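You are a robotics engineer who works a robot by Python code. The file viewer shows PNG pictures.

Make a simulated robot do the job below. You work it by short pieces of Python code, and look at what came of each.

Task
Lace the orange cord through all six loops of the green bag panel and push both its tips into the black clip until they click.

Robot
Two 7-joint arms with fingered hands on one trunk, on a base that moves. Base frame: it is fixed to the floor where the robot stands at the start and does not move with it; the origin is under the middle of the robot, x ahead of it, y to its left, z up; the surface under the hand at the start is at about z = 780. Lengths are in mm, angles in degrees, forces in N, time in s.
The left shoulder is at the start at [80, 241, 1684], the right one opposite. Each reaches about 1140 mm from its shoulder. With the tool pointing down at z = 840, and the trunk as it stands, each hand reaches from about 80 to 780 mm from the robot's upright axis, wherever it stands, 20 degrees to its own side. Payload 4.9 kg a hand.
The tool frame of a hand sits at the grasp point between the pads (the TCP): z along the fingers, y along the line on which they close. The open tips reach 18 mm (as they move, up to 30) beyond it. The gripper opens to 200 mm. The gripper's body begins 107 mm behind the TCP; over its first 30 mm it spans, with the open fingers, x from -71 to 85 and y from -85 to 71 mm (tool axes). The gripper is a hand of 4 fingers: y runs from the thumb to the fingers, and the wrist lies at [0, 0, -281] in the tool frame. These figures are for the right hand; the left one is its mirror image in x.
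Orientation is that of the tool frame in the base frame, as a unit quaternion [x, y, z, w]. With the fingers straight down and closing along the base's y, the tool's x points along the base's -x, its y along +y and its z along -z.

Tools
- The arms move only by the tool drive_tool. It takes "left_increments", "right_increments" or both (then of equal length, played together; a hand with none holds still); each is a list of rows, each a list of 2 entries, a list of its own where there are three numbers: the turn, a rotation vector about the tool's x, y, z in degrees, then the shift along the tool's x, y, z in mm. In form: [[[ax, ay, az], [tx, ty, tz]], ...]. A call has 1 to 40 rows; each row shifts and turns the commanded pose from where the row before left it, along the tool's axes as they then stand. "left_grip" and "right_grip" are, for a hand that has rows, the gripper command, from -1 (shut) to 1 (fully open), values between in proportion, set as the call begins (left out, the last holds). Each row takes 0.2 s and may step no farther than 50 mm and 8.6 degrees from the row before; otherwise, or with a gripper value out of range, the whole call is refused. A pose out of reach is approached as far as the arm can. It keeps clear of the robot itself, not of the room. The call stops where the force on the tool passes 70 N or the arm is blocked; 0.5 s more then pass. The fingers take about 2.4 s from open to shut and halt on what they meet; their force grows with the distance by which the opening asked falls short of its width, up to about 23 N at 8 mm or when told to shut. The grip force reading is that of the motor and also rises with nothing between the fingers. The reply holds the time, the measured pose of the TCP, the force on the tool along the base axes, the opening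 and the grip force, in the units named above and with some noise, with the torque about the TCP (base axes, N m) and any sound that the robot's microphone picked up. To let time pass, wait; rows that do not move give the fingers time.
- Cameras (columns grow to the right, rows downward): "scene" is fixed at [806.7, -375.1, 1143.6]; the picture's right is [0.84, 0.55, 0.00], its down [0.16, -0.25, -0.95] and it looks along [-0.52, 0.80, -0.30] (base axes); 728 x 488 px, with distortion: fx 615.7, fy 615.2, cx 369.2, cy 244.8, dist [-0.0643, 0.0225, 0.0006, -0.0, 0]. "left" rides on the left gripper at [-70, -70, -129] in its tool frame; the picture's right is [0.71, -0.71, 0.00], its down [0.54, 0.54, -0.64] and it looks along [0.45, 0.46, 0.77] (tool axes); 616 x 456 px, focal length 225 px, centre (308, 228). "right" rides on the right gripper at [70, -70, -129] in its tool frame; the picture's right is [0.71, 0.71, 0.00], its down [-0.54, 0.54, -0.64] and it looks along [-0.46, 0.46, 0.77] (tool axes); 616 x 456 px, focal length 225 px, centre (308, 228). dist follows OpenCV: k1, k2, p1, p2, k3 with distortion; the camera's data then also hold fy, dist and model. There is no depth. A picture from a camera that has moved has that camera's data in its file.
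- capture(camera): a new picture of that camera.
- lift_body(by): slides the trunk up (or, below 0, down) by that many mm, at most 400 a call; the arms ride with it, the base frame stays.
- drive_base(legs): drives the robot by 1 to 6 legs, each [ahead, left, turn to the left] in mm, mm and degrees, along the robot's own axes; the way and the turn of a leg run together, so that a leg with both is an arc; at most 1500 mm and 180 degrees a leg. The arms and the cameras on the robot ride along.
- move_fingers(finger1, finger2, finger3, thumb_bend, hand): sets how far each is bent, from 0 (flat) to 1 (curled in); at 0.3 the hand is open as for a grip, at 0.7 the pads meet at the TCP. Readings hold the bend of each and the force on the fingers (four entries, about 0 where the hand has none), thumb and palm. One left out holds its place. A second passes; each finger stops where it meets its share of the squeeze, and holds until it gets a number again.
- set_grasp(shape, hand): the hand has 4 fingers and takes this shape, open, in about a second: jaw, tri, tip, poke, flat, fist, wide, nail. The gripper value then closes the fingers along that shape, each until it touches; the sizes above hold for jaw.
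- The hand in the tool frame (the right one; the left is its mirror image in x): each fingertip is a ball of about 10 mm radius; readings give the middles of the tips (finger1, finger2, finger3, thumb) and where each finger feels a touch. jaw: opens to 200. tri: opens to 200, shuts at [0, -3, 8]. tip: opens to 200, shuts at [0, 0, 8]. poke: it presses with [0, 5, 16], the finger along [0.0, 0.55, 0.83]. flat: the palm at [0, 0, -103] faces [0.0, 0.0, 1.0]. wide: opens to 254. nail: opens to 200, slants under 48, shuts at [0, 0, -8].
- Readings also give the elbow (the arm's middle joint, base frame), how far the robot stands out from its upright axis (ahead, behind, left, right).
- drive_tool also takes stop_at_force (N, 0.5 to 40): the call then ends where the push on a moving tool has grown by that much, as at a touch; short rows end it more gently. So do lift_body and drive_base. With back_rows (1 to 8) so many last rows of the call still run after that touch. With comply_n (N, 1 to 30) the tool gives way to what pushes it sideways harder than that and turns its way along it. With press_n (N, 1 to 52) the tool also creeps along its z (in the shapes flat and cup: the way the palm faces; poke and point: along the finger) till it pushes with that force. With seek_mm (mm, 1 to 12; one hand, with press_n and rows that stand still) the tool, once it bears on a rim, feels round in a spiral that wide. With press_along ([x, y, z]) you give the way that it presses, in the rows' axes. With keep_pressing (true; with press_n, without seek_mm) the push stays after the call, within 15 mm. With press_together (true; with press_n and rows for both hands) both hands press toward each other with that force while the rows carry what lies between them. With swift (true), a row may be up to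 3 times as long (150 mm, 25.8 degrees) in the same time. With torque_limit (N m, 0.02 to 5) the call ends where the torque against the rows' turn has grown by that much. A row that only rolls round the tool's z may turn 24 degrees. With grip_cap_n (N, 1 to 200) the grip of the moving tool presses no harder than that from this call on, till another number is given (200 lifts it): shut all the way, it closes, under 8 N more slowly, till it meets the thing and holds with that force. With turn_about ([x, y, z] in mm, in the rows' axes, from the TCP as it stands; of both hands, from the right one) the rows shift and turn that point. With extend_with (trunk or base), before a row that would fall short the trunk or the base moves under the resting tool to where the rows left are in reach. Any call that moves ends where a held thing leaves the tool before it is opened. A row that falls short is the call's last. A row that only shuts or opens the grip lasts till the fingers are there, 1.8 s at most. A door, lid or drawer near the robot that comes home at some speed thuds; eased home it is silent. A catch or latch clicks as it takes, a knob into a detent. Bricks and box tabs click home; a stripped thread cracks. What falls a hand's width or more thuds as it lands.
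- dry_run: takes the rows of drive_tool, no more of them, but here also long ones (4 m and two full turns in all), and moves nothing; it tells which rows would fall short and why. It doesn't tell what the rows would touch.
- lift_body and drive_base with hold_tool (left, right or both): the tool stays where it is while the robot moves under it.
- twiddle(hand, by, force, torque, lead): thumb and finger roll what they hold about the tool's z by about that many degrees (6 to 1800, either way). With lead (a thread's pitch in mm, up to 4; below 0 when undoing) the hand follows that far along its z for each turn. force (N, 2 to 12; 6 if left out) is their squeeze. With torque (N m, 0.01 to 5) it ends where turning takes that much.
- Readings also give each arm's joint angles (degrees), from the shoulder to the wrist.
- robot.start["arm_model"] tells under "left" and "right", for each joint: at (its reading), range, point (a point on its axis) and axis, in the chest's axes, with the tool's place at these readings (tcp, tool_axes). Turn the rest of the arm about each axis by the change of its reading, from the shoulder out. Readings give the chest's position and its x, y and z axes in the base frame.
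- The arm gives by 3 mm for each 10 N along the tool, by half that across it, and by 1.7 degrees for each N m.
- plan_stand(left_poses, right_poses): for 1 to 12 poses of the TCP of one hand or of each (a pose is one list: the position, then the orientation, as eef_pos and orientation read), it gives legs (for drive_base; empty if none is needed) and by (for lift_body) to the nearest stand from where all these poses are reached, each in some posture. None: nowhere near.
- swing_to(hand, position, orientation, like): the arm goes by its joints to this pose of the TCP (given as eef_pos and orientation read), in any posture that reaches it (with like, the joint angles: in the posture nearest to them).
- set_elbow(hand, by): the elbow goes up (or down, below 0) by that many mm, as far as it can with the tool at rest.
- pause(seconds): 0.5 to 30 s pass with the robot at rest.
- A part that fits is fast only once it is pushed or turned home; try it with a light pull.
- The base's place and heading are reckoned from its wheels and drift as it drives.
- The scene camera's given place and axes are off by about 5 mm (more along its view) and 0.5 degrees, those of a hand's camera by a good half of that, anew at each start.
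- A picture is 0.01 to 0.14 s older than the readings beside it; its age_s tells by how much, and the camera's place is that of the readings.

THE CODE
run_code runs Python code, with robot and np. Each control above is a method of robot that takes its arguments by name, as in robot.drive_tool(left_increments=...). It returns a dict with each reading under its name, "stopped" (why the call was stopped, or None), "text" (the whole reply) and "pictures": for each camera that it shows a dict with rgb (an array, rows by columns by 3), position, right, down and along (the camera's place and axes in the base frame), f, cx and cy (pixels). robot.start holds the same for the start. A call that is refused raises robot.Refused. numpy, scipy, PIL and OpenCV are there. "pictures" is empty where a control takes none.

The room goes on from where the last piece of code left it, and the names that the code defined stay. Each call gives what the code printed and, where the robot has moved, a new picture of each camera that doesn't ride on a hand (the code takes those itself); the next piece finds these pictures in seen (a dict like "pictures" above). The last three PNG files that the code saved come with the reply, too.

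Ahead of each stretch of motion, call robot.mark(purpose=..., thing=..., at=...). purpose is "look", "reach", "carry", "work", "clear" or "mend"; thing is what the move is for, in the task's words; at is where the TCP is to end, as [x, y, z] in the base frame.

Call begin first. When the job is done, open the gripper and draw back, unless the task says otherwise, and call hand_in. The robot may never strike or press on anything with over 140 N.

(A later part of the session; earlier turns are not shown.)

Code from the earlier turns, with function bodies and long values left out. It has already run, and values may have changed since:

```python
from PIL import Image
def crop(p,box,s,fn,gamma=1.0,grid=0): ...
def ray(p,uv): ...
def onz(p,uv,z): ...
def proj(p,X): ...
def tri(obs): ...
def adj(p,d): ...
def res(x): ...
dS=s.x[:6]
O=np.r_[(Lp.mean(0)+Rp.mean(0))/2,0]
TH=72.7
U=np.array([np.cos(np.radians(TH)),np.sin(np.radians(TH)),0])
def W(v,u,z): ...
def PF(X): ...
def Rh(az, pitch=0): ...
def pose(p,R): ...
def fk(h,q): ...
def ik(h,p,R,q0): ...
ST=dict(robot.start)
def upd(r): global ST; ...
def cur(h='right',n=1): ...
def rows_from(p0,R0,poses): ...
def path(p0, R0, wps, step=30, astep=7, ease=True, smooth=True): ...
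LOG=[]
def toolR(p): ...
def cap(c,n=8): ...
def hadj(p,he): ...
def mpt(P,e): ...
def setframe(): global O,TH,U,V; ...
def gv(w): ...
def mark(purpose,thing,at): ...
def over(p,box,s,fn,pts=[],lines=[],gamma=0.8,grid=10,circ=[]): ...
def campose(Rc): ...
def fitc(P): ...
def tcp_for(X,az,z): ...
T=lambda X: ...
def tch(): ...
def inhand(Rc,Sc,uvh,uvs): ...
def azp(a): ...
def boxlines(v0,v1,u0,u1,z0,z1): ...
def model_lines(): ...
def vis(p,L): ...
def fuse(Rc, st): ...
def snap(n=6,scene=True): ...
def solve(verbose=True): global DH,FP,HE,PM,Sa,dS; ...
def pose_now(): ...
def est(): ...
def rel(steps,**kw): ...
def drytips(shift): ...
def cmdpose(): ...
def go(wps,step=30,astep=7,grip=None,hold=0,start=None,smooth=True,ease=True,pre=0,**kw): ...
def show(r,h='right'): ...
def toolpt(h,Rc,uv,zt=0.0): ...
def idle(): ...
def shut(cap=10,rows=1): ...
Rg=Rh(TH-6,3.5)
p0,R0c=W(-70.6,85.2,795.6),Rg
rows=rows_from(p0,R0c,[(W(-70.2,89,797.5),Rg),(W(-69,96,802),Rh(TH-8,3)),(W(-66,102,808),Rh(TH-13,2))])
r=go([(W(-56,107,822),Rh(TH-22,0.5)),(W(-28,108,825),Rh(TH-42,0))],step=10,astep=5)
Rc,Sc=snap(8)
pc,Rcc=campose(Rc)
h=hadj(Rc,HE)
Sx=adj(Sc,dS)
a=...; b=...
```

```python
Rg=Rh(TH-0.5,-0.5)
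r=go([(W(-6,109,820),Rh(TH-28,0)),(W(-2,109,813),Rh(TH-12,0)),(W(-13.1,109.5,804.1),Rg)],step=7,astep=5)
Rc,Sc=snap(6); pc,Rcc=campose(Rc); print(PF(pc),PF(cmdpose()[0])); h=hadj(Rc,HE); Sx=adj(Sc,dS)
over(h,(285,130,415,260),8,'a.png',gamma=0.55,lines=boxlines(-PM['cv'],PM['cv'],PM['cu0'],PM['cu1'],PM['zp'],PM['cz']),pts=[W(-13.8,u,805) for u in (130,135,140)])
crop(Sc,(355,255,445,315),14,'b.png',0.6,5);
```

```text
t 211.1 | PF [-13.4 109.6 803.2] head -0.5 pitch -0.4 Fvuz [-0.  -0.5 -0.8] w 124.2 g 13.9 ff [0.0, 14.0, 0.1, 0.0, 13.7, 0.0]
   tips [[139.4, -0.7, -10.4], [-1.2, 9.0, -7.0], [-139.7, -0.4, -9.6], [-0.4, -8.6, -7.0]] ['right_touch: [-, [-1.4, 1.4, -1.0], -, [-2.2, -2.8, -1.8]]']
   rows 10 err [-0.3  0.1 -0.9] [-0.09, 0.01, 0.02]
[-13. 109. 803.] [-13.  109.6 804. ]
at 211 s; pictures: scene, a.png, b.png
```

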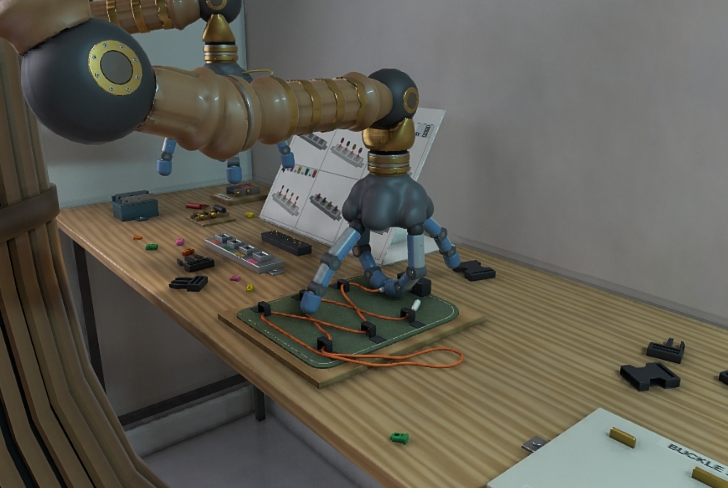

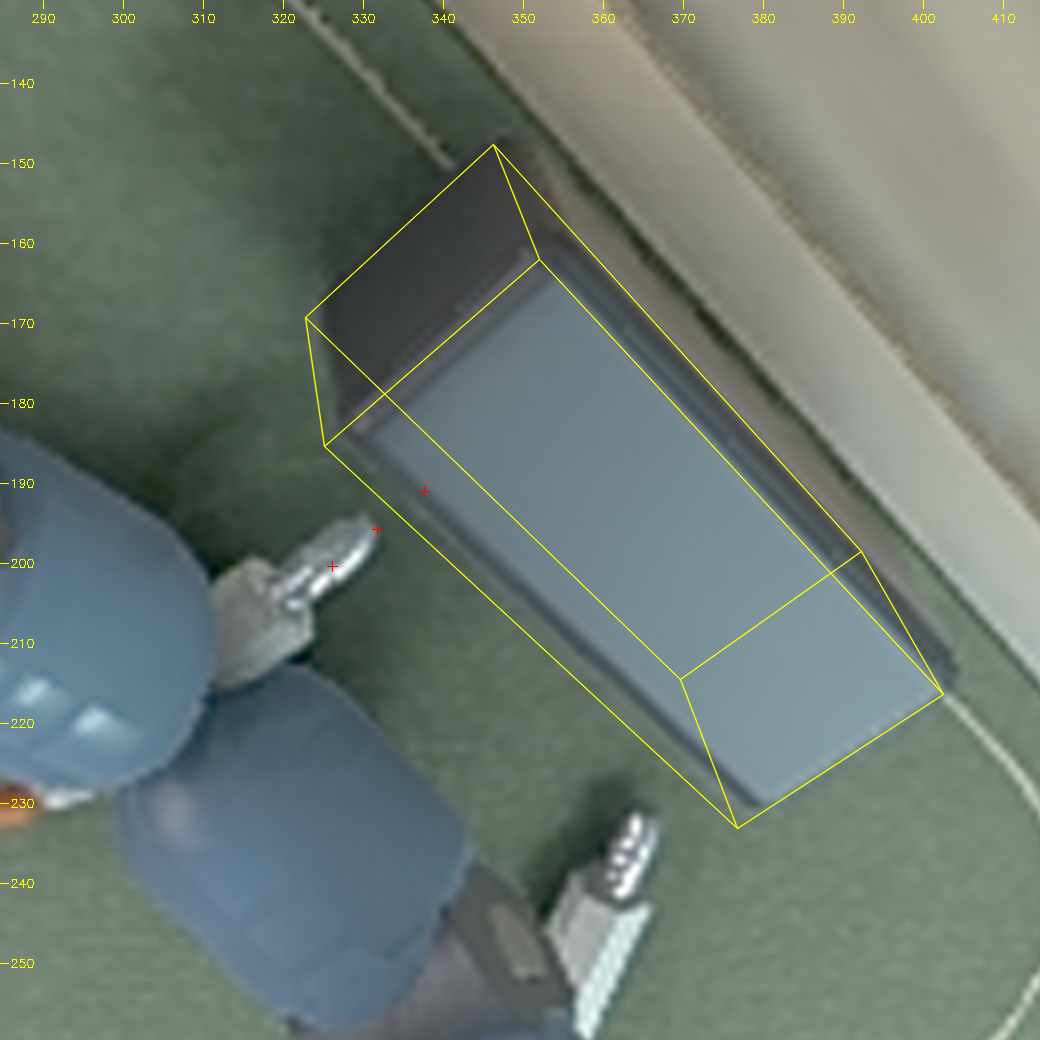

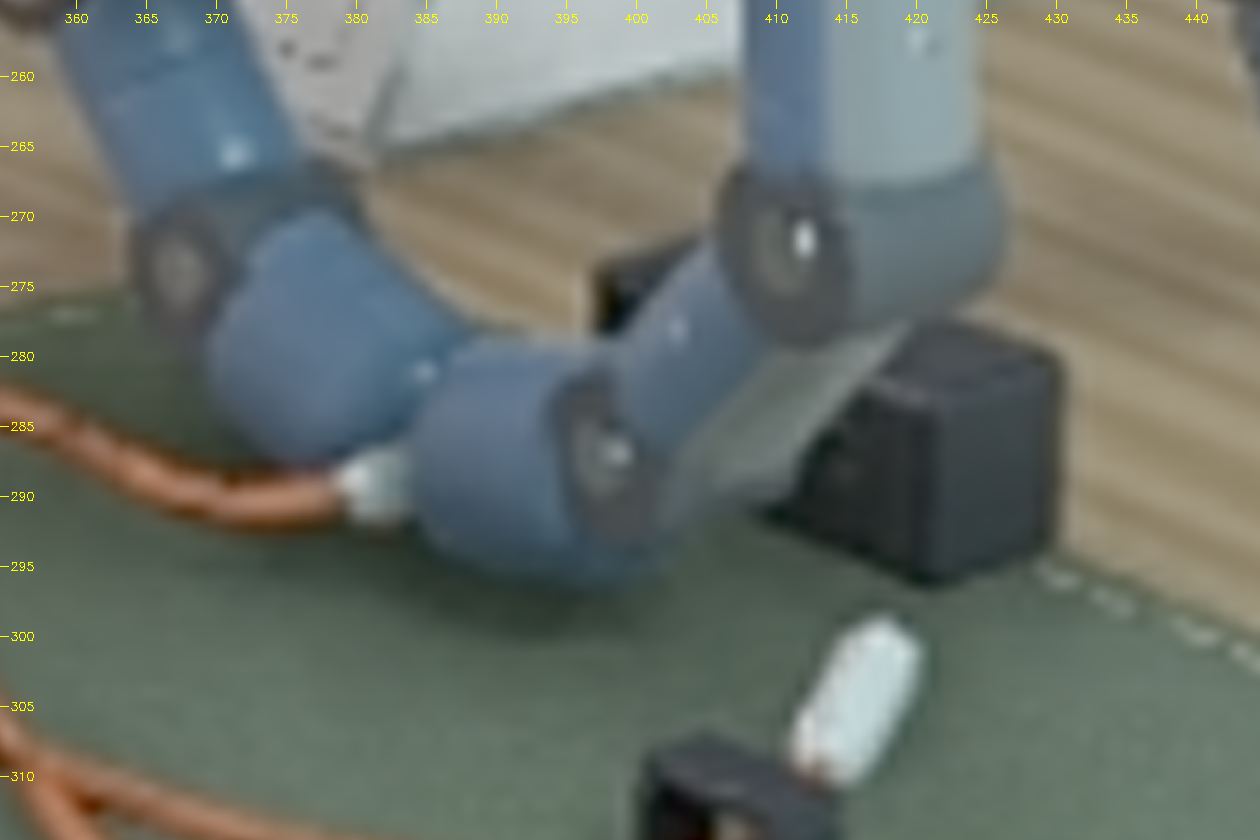

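```python
X,e=tri([(h,(290.3,229.7)),(Sx,(379,289.4))]); print(PF(X),Rcc.inv().apply(X-pc),e)
mark('work','second tip of the orange cord, into the black clip',W(-13.1,127,804.3))
r=go([(W(-13.1,113,804.6),Rg),(W(-13.1,128,804.6),Rg)],step=2.5,stop_at_force=6,smooth=False)
print([l for l in r['text'].split('\n') if 'sound' in l or 'click' in l])
Rc,Sc=snap(3); pc,Rcc=campose(Rc); print(PF(pc),PF(cmdpose()[0])); h=hadj(Rc,HE); Sx=adj(Sc,dS)
over(h,(275,150,375,250),10,'a.png',gamma=0.55)
crop(Sc,(355,255,445,315),14,'b.png',0.6,5);
```

```text
[-13.9  93.5 804.1] [-15.5  -0.8  -1.2] [array([-0.9,  0.1]), array([0.5, 0. ])]
t 213.2 | PF [-14.7 121.9 804.6] head -0.5 pitch -0.4 Fvuz [-0.3 -1.   1.2] w 124.2 g 15.6 ff [0.0, 14.8, 0.1, 0.0, 15.3, 0.1]
    ["stopped in row 8 (right hand): the force on the tool changed by as much as was asked; the commanded pose now lies on the row's line, as far along as the tool got"]
   tips [[139.4, -0.7, -10.4], [-1.2, 9.0, -7.0], [-139.7, -0.4, -9.6], [-0.4, -8.6, -7.0]] ['right_touch: [-, [-3.5, 2.7, -1.9], -, [-1.4, -3.2, -2.0]]']
   rows 9 err [-1.6 -6.1  0. ] [-0.09, 0.01, 0.02]
[]
[-14.  121.2 804.9] [-13.1 121.5 804.7]
at 213 s; pictures: scene, a.png, b.png
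```

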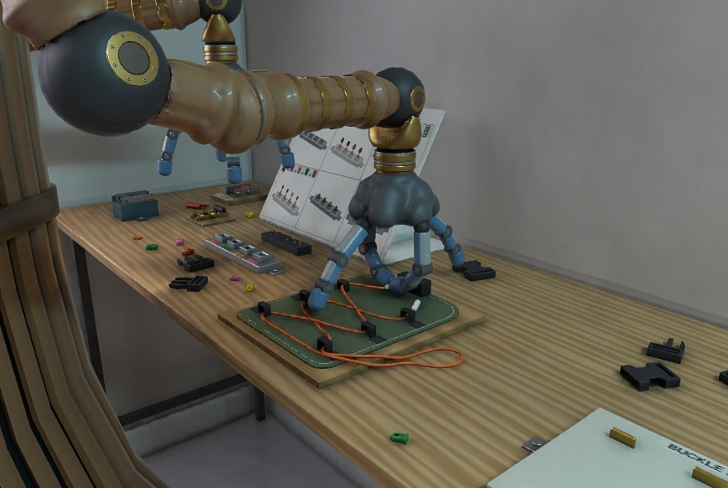

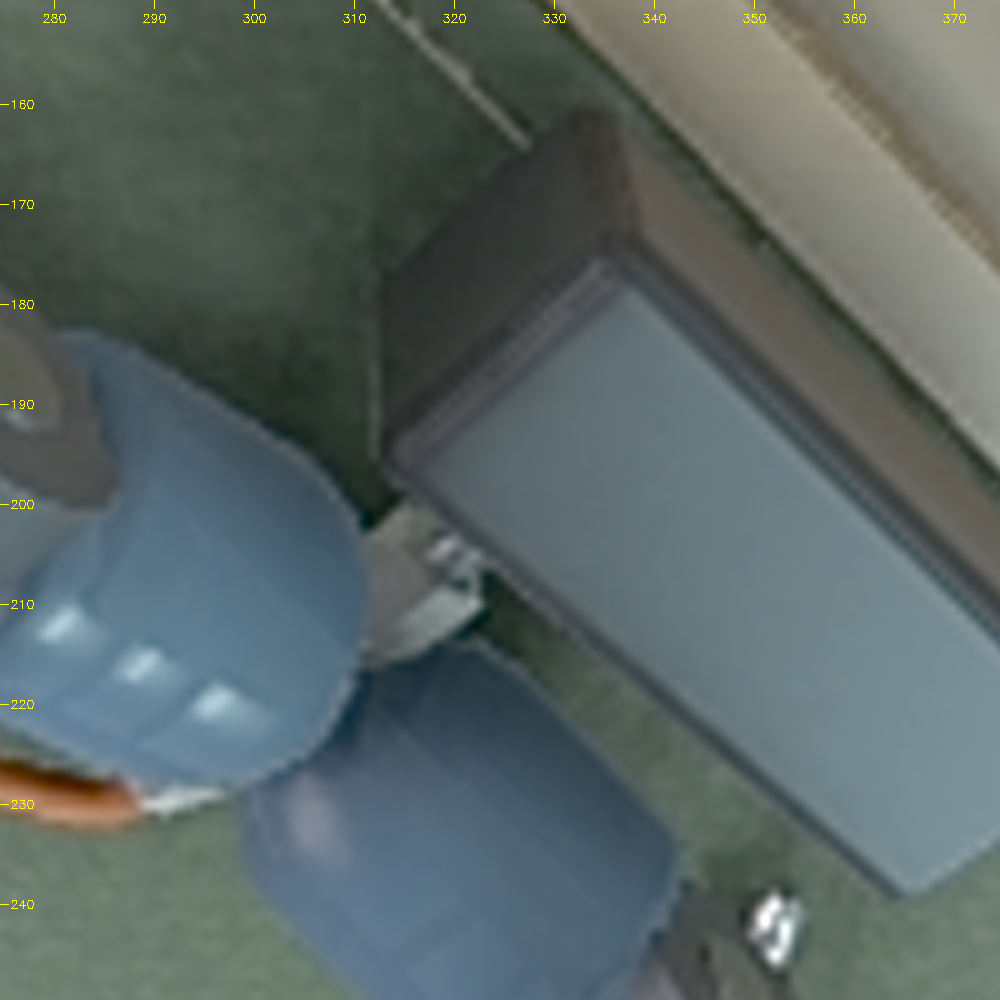

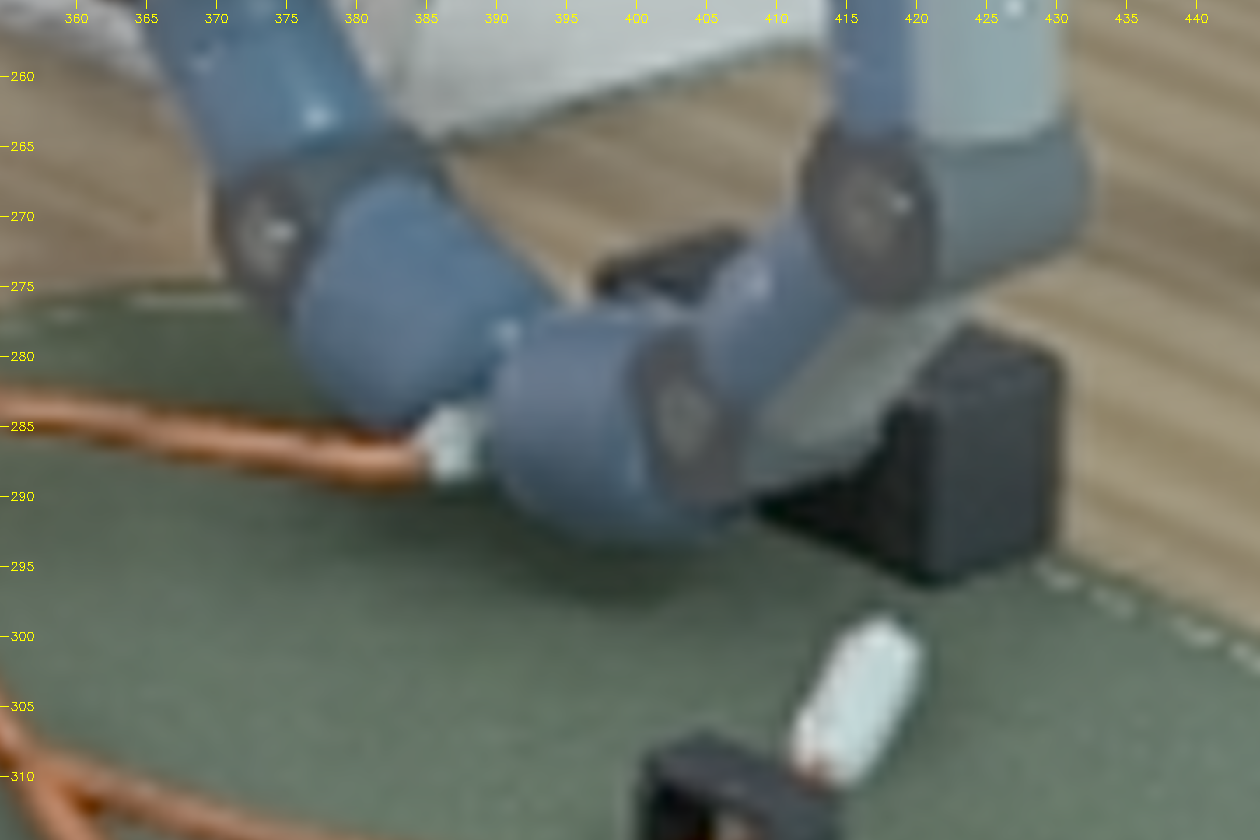

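```python
r=go([(W(-13.3,128.5,804.7),Rg)],step=1.5,stop_at_force=20,ease=False)
print([l for l in r['text'].split('\n') if 'sound' in l or 'click' in l], r.keys())
Rc,Sc=snap(3); pc,Rcc=campose(Rc); print(PF(pc),PF(cmdpose()[0])); h=hadj(Rc,HE); Sx=adj(Sc,dS)
over(h,(275,150,375,250),10,'a.png',gamma=0.55)
crop(Sc,(355,255,445,315),14,'b.png',0.6,5);
```

```text
t 214.5 | PF [-15.3 126.6 803.9] head -0.5 pitch -0.3 Fvuz [-0.9 -8.9  1.7] w 124.2 g 15.1 ff [0.0, 14.8, 0.0, 0.1, 15.1, 0.1]
   tips [[139.4, -0.7, -10.4], [-2.5, 9.9, -7.6], [-139.7, -0.4, -9.6], [-0.4, -8.6, -7.0]] ['right_touch: [-, [-4.0, 1.7, -2.2], -, [-2.3, -3.2, -1.6]]']
   rows 5 err [-2.  -1.9 -0.8] [-0.25, 0.04, 0.02]
[] dict_keys(['stopped', 'text', 'time_s', 'left_eef_pos', 'left_orientation', 'left_force', 'left_wrist_torque', 'left_width', 'left_grip_force', 'left_shape', 'left_bend', 'left_finger forces', 'left_fingertips', 'left_joint angles', 'left_elbow', 'right_eef_pos', 'right_orientation', 'right_force', 'right_wrist_torque', 'right_width', 'right_grip_force', 'right_shape', 'right_bend', 'right_finger forces', 'right_fingertips', 'right_touch', 'right_joint angles', 'right_elbow', "right joints allow a turn about the tool's z of", 'trunk travel left (down, up)', 'robot x, y, heading', 'stands out', 'chest position', 'chest axes', 'pictures'])
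[-14.5 125.7 804.3] [-13.6 128.4 804.5]
at 214 s; pictures: scene, a.png, b.png
```

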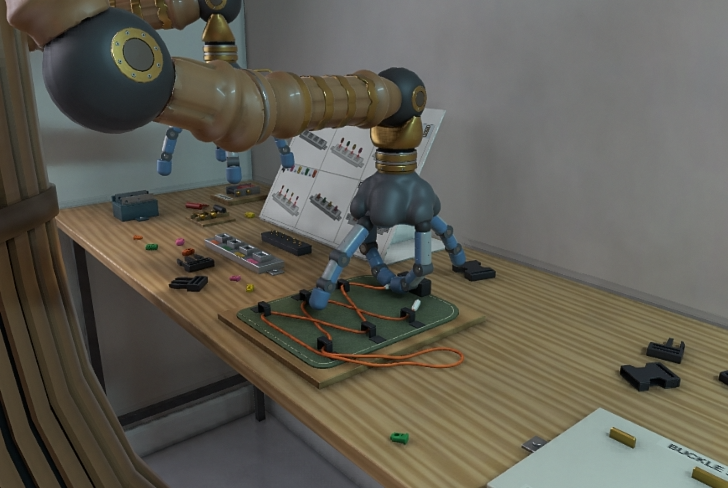

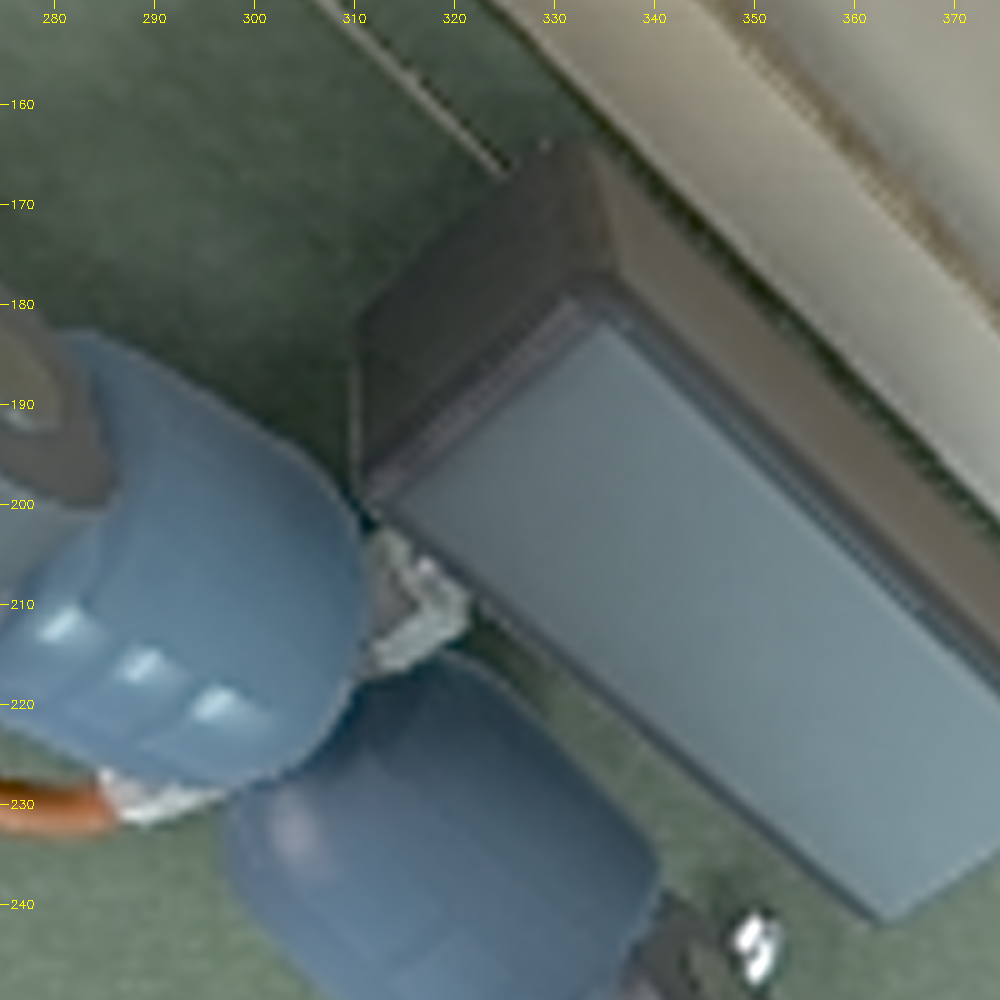

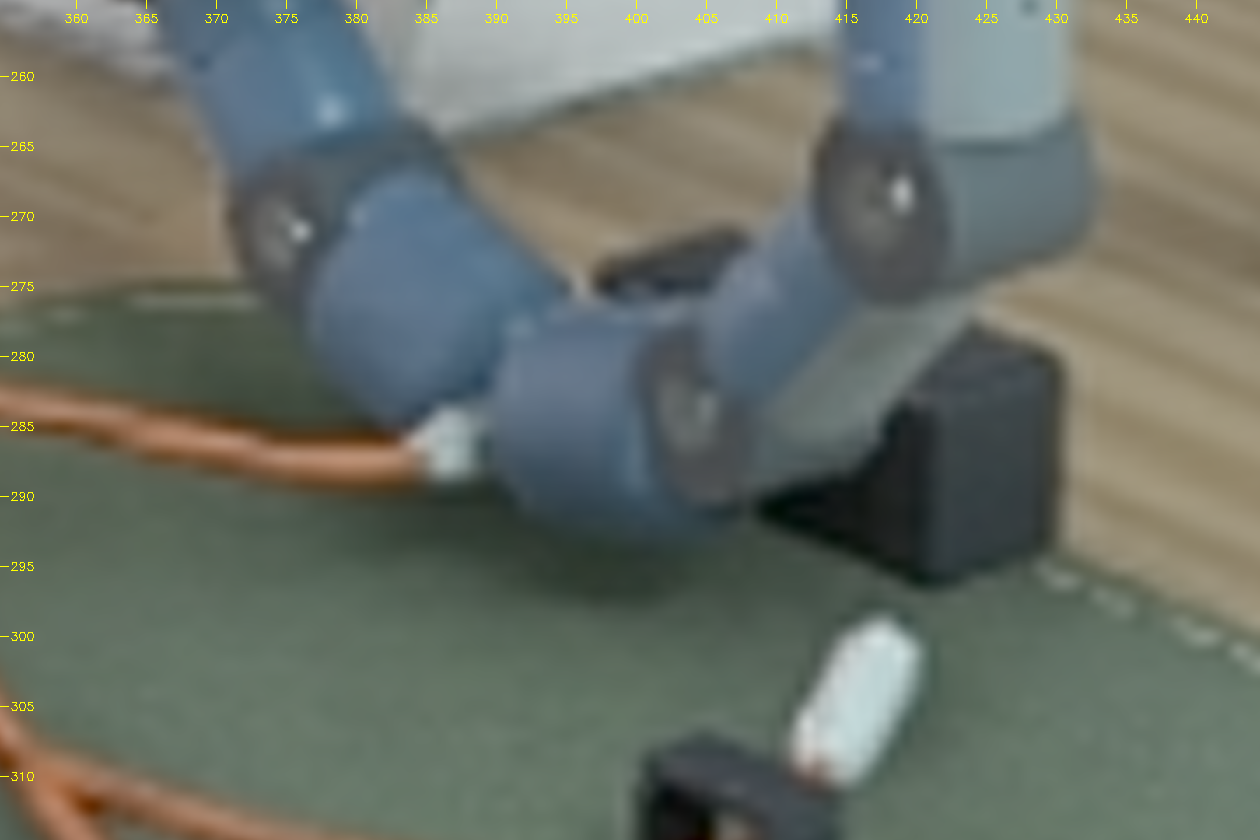

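```python
r=upd(robot.pause(seconds=0.6)); show(r); tch(); print(PF(np.array(r['right_wrist_torque'])*1000+O))
Rc2,Sc2=snap(3); h2=hadj(Rc2,HE)
ims=[crop(LOG[k]['R'],(275,180,345,250),7,None,0.55) for k in (-4,-3,-2,-1)]
Image.fromarray(np.vstack([np.hstack(ims[:2]),np.hstack(ims[2:])])).save('a.png')
```

```text
t 215.1 | PF [-15.3 126.6 803.9] head -0.5 pitch -0.3 Fvuz [-0.9 -9.2  2.4] w 124.2 g 14.8 ff [0.0, 14.8, 0.1, 0.0, 15.0, 0.0]
   tips [[139.4, -0.7, -10.4], [-2.5, 9.9, -7.6], [-139.7, -0.4, -9.6], [-0.4, -8.6, -7.0]] ['right_touch: [-, [-3.6, 1.8, -2.2], -, [-2.2, -3.2, -2.7]]']
[44.1 -7.2  0. ]
at 215 s; pictures: scene, a.png
```

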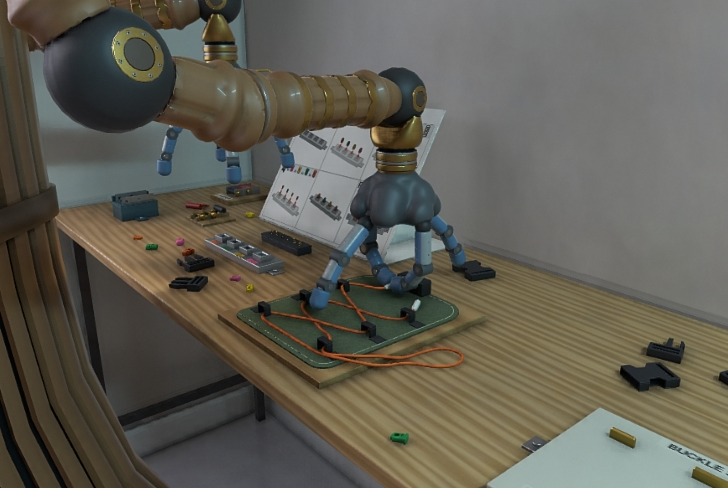

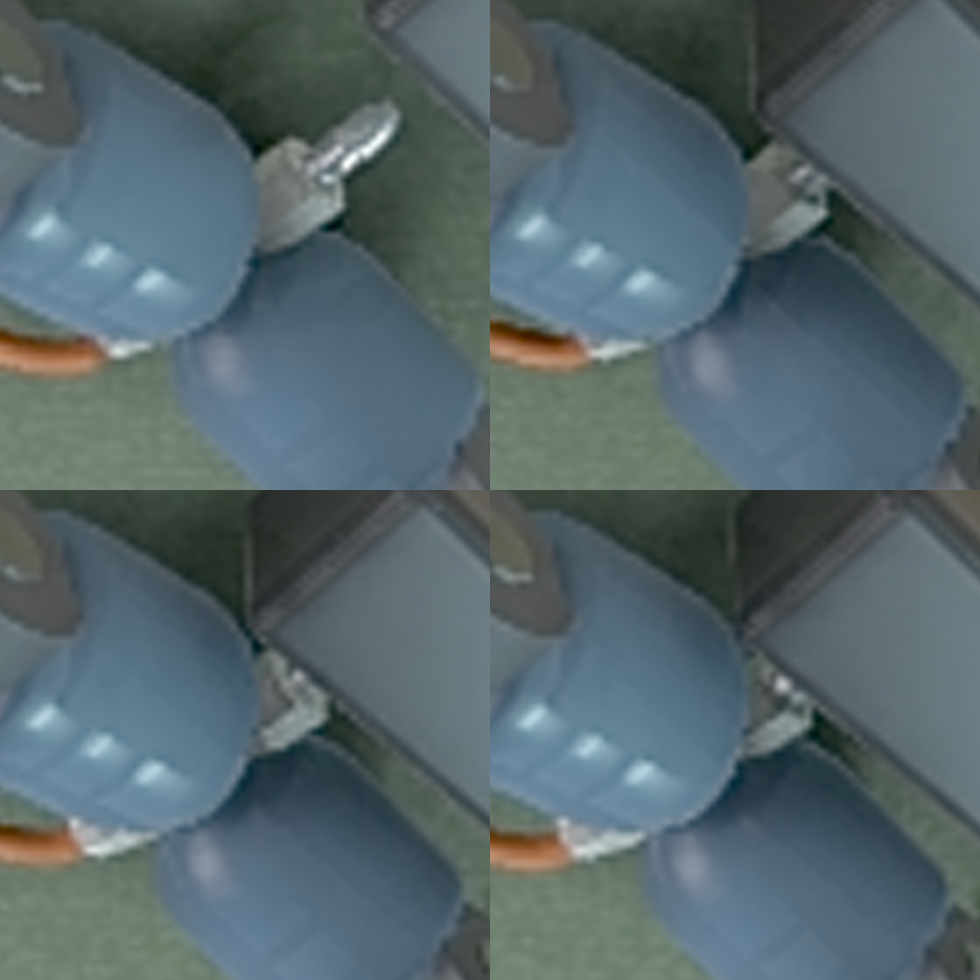

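```python
r=rel([[0.3,-0.2,-0.9],[1.5,0,0],[1.5,0,0],[1.5,0,0],[0,0,0],[0,0,0]],stop_at_force=9)
print([l for l in r['text'].split('\n') if 'sound' in l or 'click' in l]); print(PF(np.array(r['right_wrist_torque'])*1000+O))
Rc,Sc=snap(3); pc,Rcc=campose(Rc); print(PF(pc),PF(cmdpose()[0])); h=hadj(Rc,HE); Sx=adj(Sc,dS)
over(h,(275,150,375,250),10,'a.png',gamma=0.55)
crop(Sc,(355,255,445,315),14,'b.png',0.6,5);
```

```text
t 216.4 | PF [-13.6 130.7 805.3] head -0.5 pitch -0.3 Fvuz [-1.8 -9.6  1.9] w 124.2 g 14.9 ff [0.0, 14.2, 0.0, 0.0, 15.5, 0.1]
    ['heard: snap']
   tips [[139.4, -0.7, -10.4], [-3.6, 7.7, -8.4], [-139.7, -0.4, -9.6], [0.2, -9.1, -8.5]] ['right_touch: [-, [-4.3, 2.5, -1.6], -, [-2.2, -3.0, -1.1]]']
[]
[ 72.2 -29.8  40. ]
[-13.7 129.7 805.3] [-13.6 133.1 805.2]
at 216 s; pictures: scene, a.png, b.png
```

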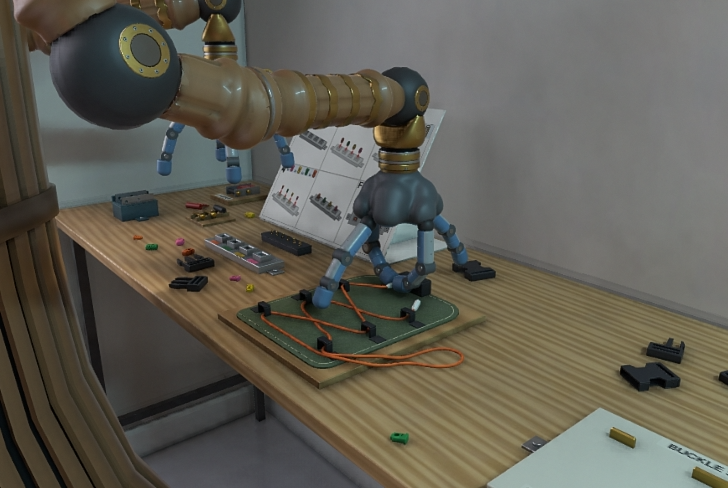

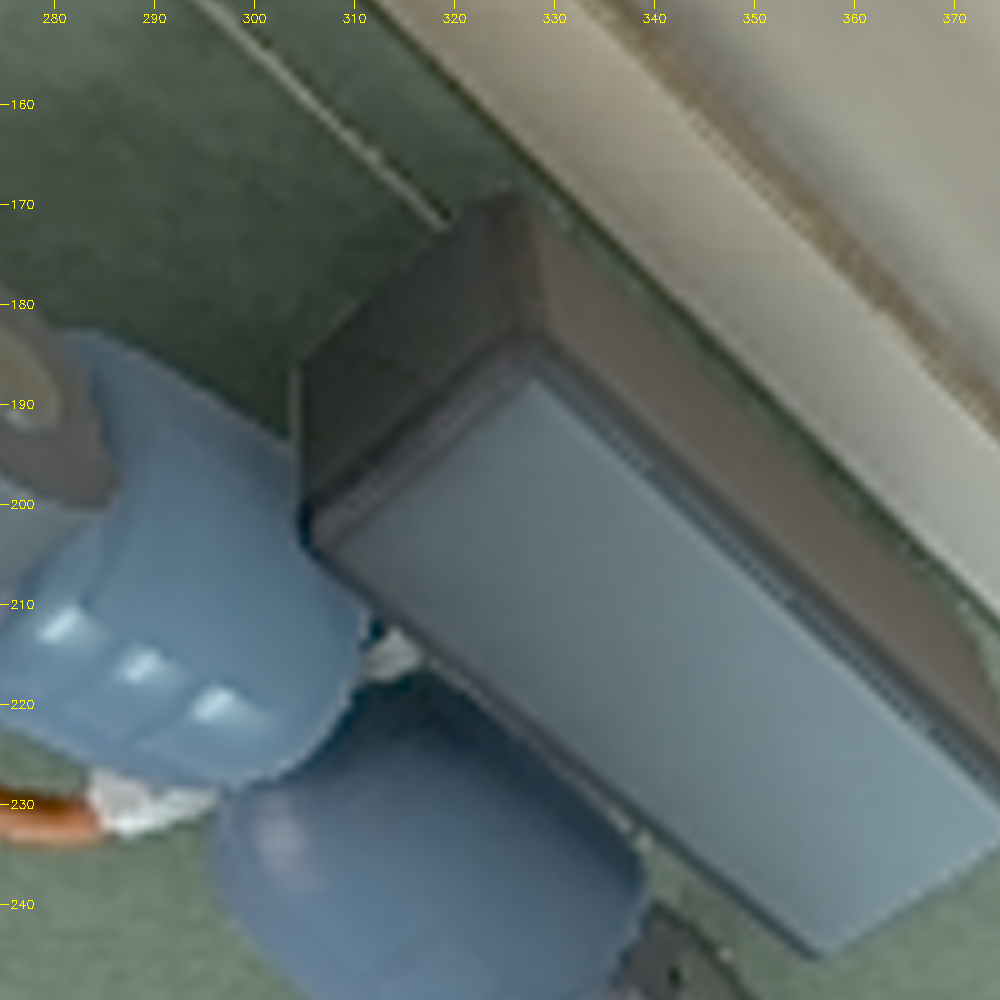

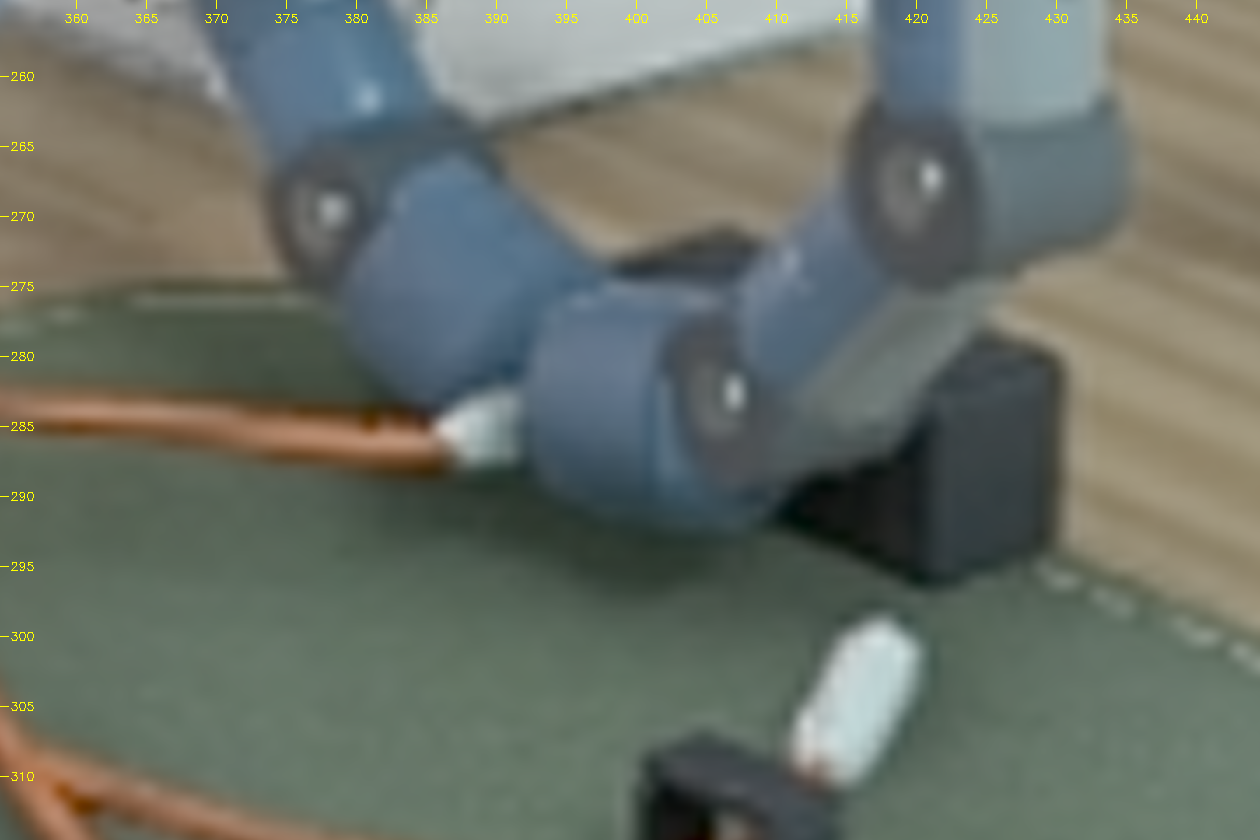

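```python
r=rel([[1.2,-0.3,-0.3],[1.2,0,0],[0,0,0],[0,0,0]],stop_at_force=7)
Rc,Sc=snap(3); s1=Sc
mark('work','second tip of the orange cord, light pull',W(-13.8,124,805.3))
r=rel([[-3,0,0],[-3,0,0],[-2,0,0],[-1.5,0,0],[-1.5,0,0],[-1,0,0],[0,0,0],[0,0,0]])
Rc,Sc=snap(3); pc,Rcc=campose(Rc); print(PF(pc),PF(cmdpose()[0])); h=hadj(Rc,HE); Sx=adj(Sc,dS)
over(h,(275,150,375,250),8,'a.png',gamma=0.55)
Image.fromarray(np.hstack([crop(s,(370,268,410,300),16,None,0.6,5) for s in (s1,Sc)])).save('b.png')
```

```text
t 217.4 | PF [-14.2 131.8 805.7] head -0.3 pitch -0.2 Fvuz [  0.6 -12.6   1.8] w 124.2 g 15.7 ff [0.0, 15.6, 0.0, 0.1, 15.9, 0.0]
   tips [[139.4, -0.7, -10.4], [-4.5, 8.8, -8.2], [-139.7, -0.4, -9.6], [-0.8, -9.2, -6.5]] ['right_touch: [-, [-6.3, 2.1, -1.9], -, [-1.4, -3.7, -1.8]]']
t 219.1 | PF [-14.1 125.8 805.1] head -0.6 pitch -0.5 Fvuz [ 1.   5.4 -0.7] w 124.2 g 15.1 ff [0.0, 15.1, 0.1, 0.0, 14.3, 0.0]
   tips [[139.4, -0.7, -10.4], [-0.7, 9.0, -7.7], [-139.7, -0.4, -9.6], [-0.8, -9.2, -6.5]] ['right_touch: [-, [0.2, 1.9, -1.8], -, [-1.1, -2.5, -1.2]]']
[-13.9 125.5 805.4] [-13.9 123.7 806. ]
at 219 s; pictures: scene, a.png, b.png
```

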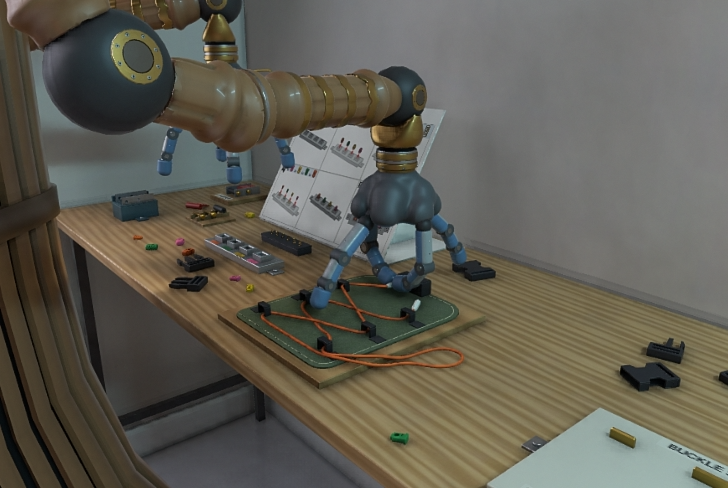

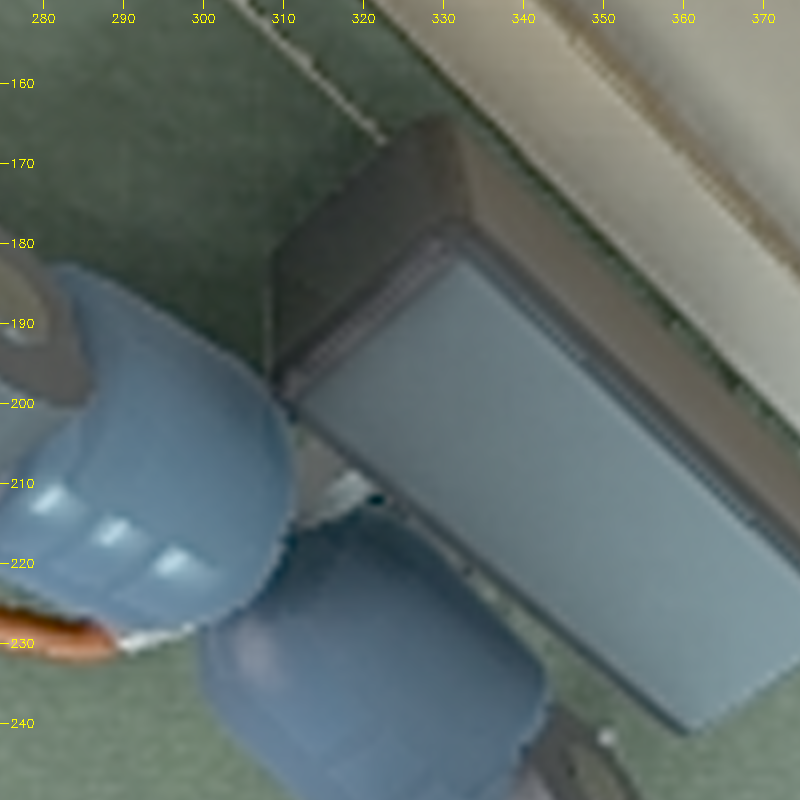

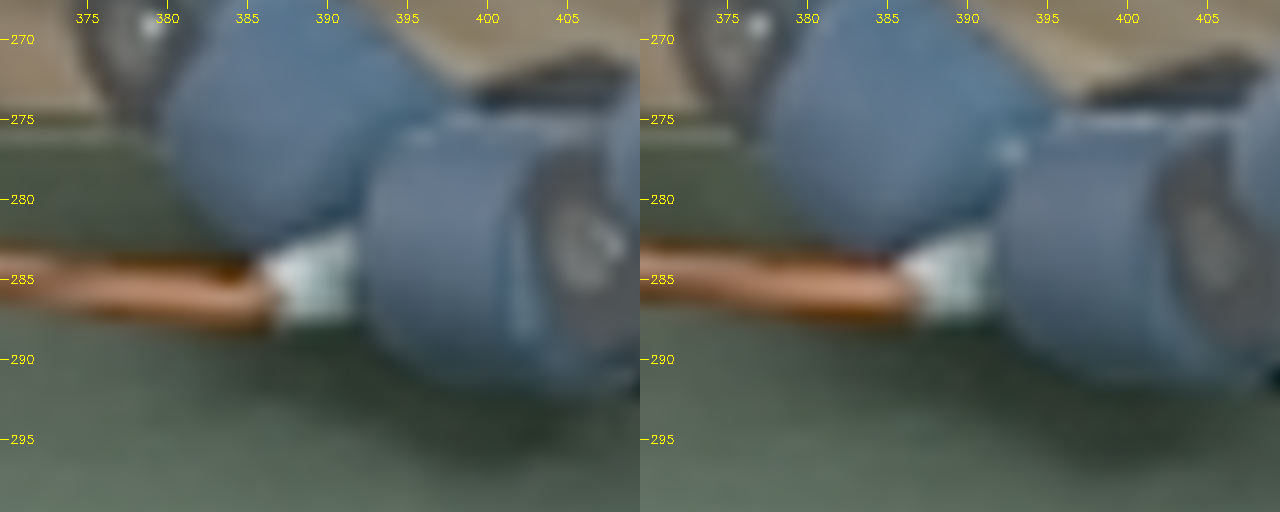

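```python
Rc,Sc=snap(8)
h=hadj(Rc,HE); s1=adj(Sc,dS)
over(h,(0,0,616,456),2,'a.png',grid=50)
over(s1,(0,0,728,488),1.6,'b.png',grid=50)
print(proj(s1,W(0,141,805)),proj(s1,W(45,110,796)),proj(h,W(45,110,796)))
show(ST);tch()
```

```text
[409.1 283.9] [414.9 303.5] [340.2 258. ]
t 219.1 | PF [-14.1 125.8 805.1] head -0.6 pitch -0.5 Fvuz [ 1.   5.4 -0.7] w 124.2 g 15.1 ff [0.0, 15.1, 0.1, 0.0, 14.3, 0.0]
   tips [[139.4, -0.7, -10.4], [-0.7, 9.0, -7.7], [-139.7, -0.4, -9.6], [-0.8, -9.2, -6.5]] ['right_touch: [-, [0.2, 1.9, -1.8], -, [-1.1, -2.5, -1.2]]']
at 219 s; pictures: a.png, b.png
```

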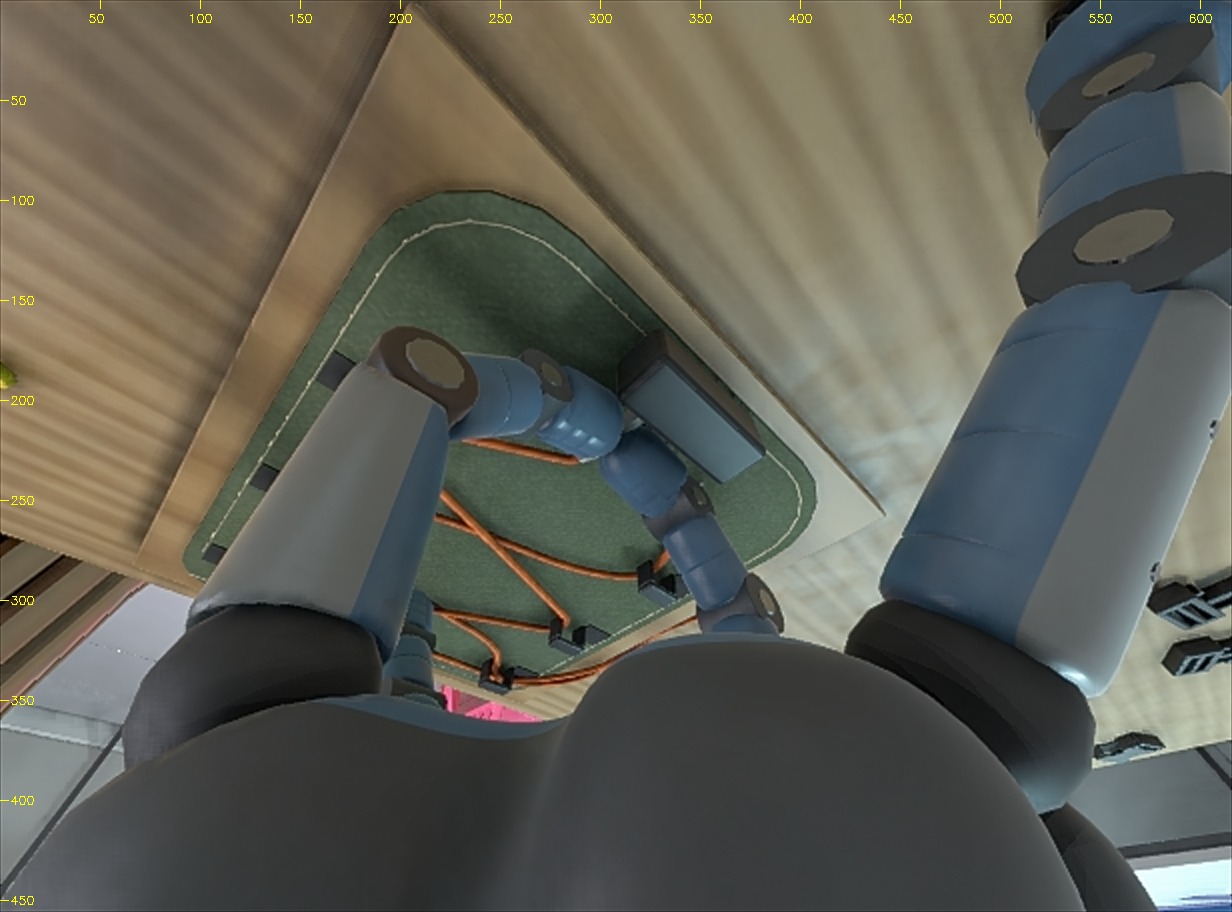

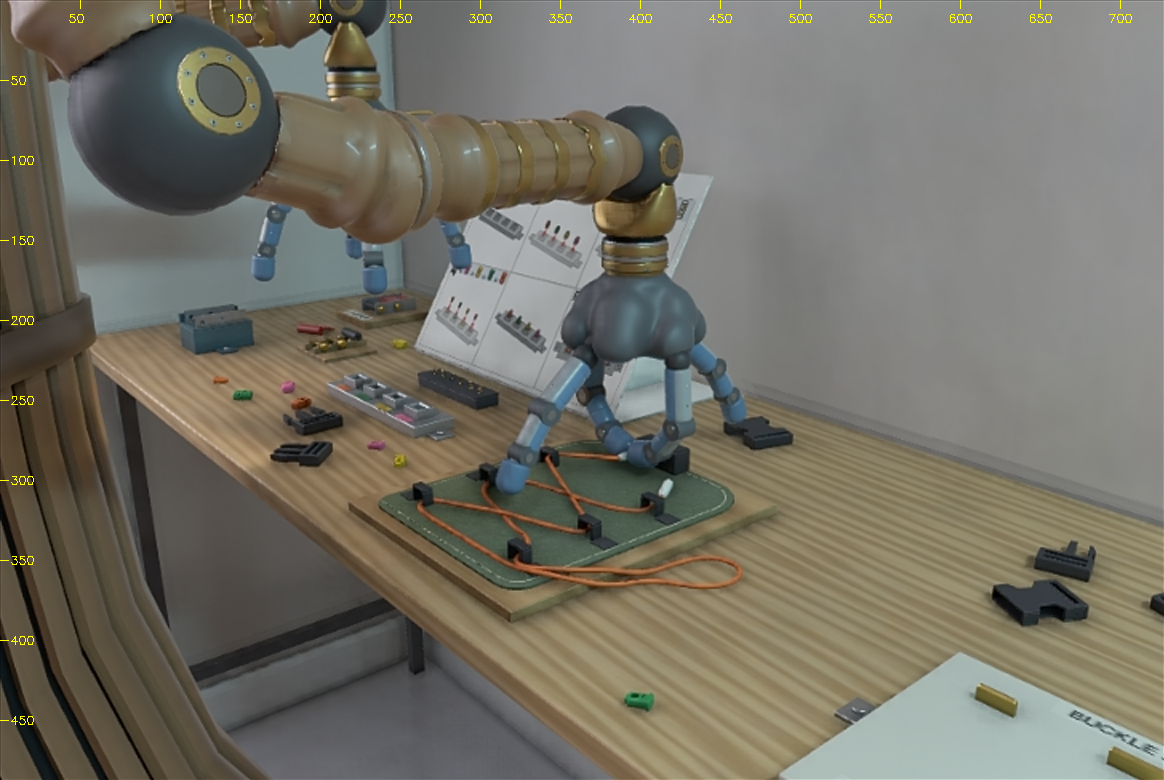

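```python
over(s1,(370,260,470,340),10,'b.png',grid=10,pts=[W(37,128,796),W(58,93,796)])
p0,R0,_=cmdpose(); print(PF(p0))
mark('clear','cord tip in the clip',W(-14,122,832))
r=go([(p0+3.5*U,R0)],start=(p0,R0))
r=go([],grip=gv(15),hold=3)
```

```text
[-13.9 123.7 806. ]
t 219.7 | PF [-14.1 126.2 804.7] head -0.6 pitch -0.4 Fvuz [-1.  -1.6 -0.1] w 124.2 g 15.0 ff [0.0, 15.2, 0.0, 0.0, 15.0, 0.0]
   tips [[139.4, -0.7, -10.4], [-0.7, 9.0, -7.7], [-139.7, -0.4, -9.6], [-0.8, -9.2, -6.5]] ['right_touch: [-, [-0.7, 2.4, -2.5], -, [-2.3, -2.6, -1.9]]']
   rows 1 err [-0.2 -0.9 -1.3] [-0.12, -0.06, -0.11]
t 221.3 | PF [-14.1 127.2 805.7] head -0.6 pitch -0.4 Fvuz [ 0.1 -0.5  0.2] w 15.5 g 0.1 ff [0.0, 0.1, 0.0, 0.0, 0.0, 0.1]
   tips [[144.5, 0.1, -13.3], [-0.2, 17.5, -7.8], [-146.2, 0.5, -12.4], [0.3, -17.4, -7.1]] []
at 221 s; pictures: scene, b.png
```

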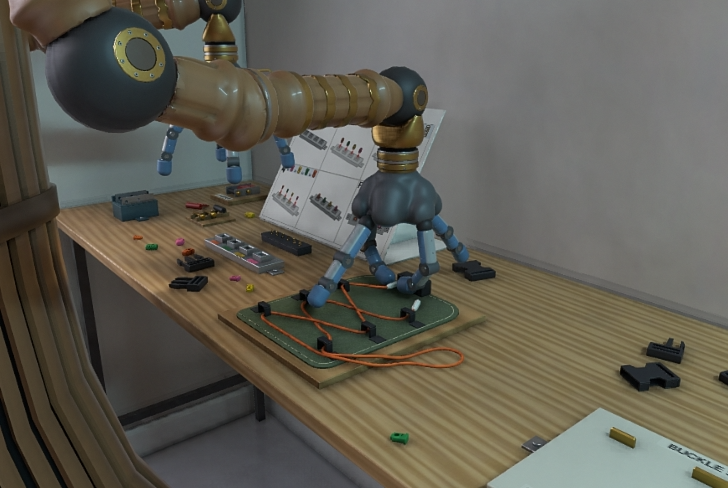

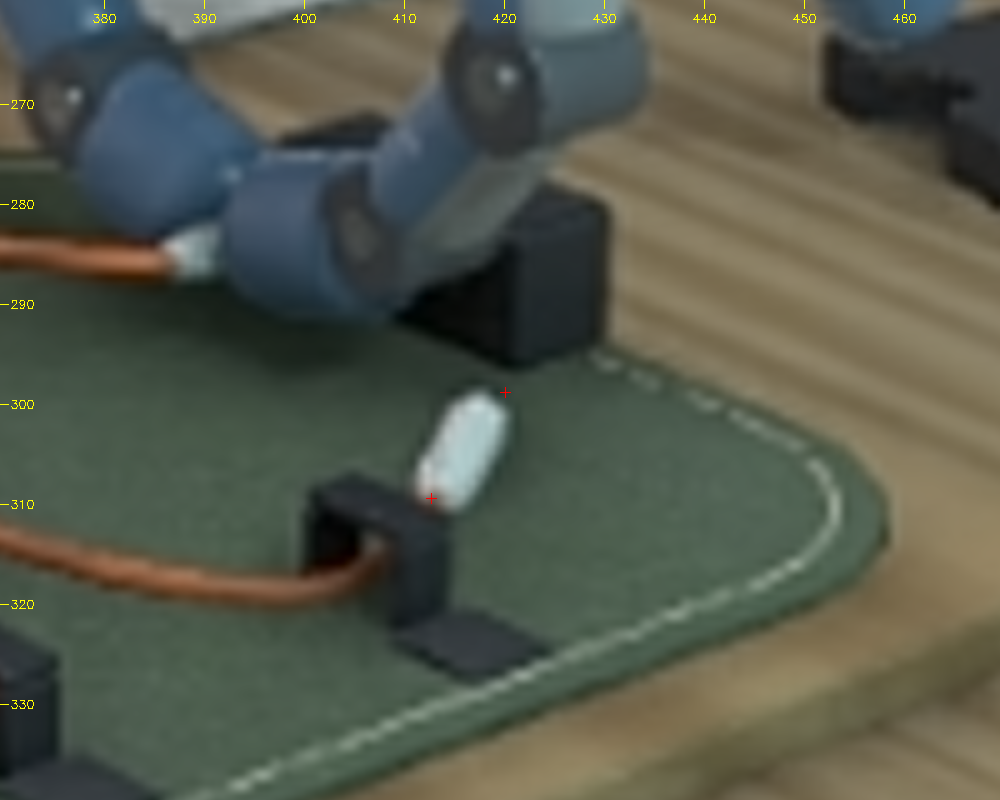

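```python
mark('reach','other cord tip',W(50,105,820))
r=go([(W(-13,124,826),Rh(TH)),(W(18,114,834),Rh(TH+16,1)),(W(50,105,820),Rh(TH+33,2))],step=22,grip=gv(18))
Rc,Sc=snap(8); h=hadj(Rc,HE); s1=adj(Sc,dS)
over(h,(210,120,410,300),6,'a.png',grid=10,pts=[W(37,128,796),W(58,93,796)],lines=vis(h,model_lines()))
over(s1,(360,250,470,340),10,'b.png',grid=10)
```

```text
t 223.1 | PF [ 50.2 105.  819.5] head 33.1 pitch 1.9 Fvuz [-0.3 -0.5 -0.3] w 18.3 g 0.0 ff [0.0, 0.0, 0.0, 0.1, 0.0, 0.1]
   tips [[146.3, -0.1, -13.2], [0.1, 19.3, -8.2], [-146.2, 0.5, -12.4], [0.7, -17.5, -8.6]] []
   rows 7 err [ 0.2  0.  -0.5] [0.11, 0.05, 0.12]
at 223 s; pictures: scene, a.png, b.png
```

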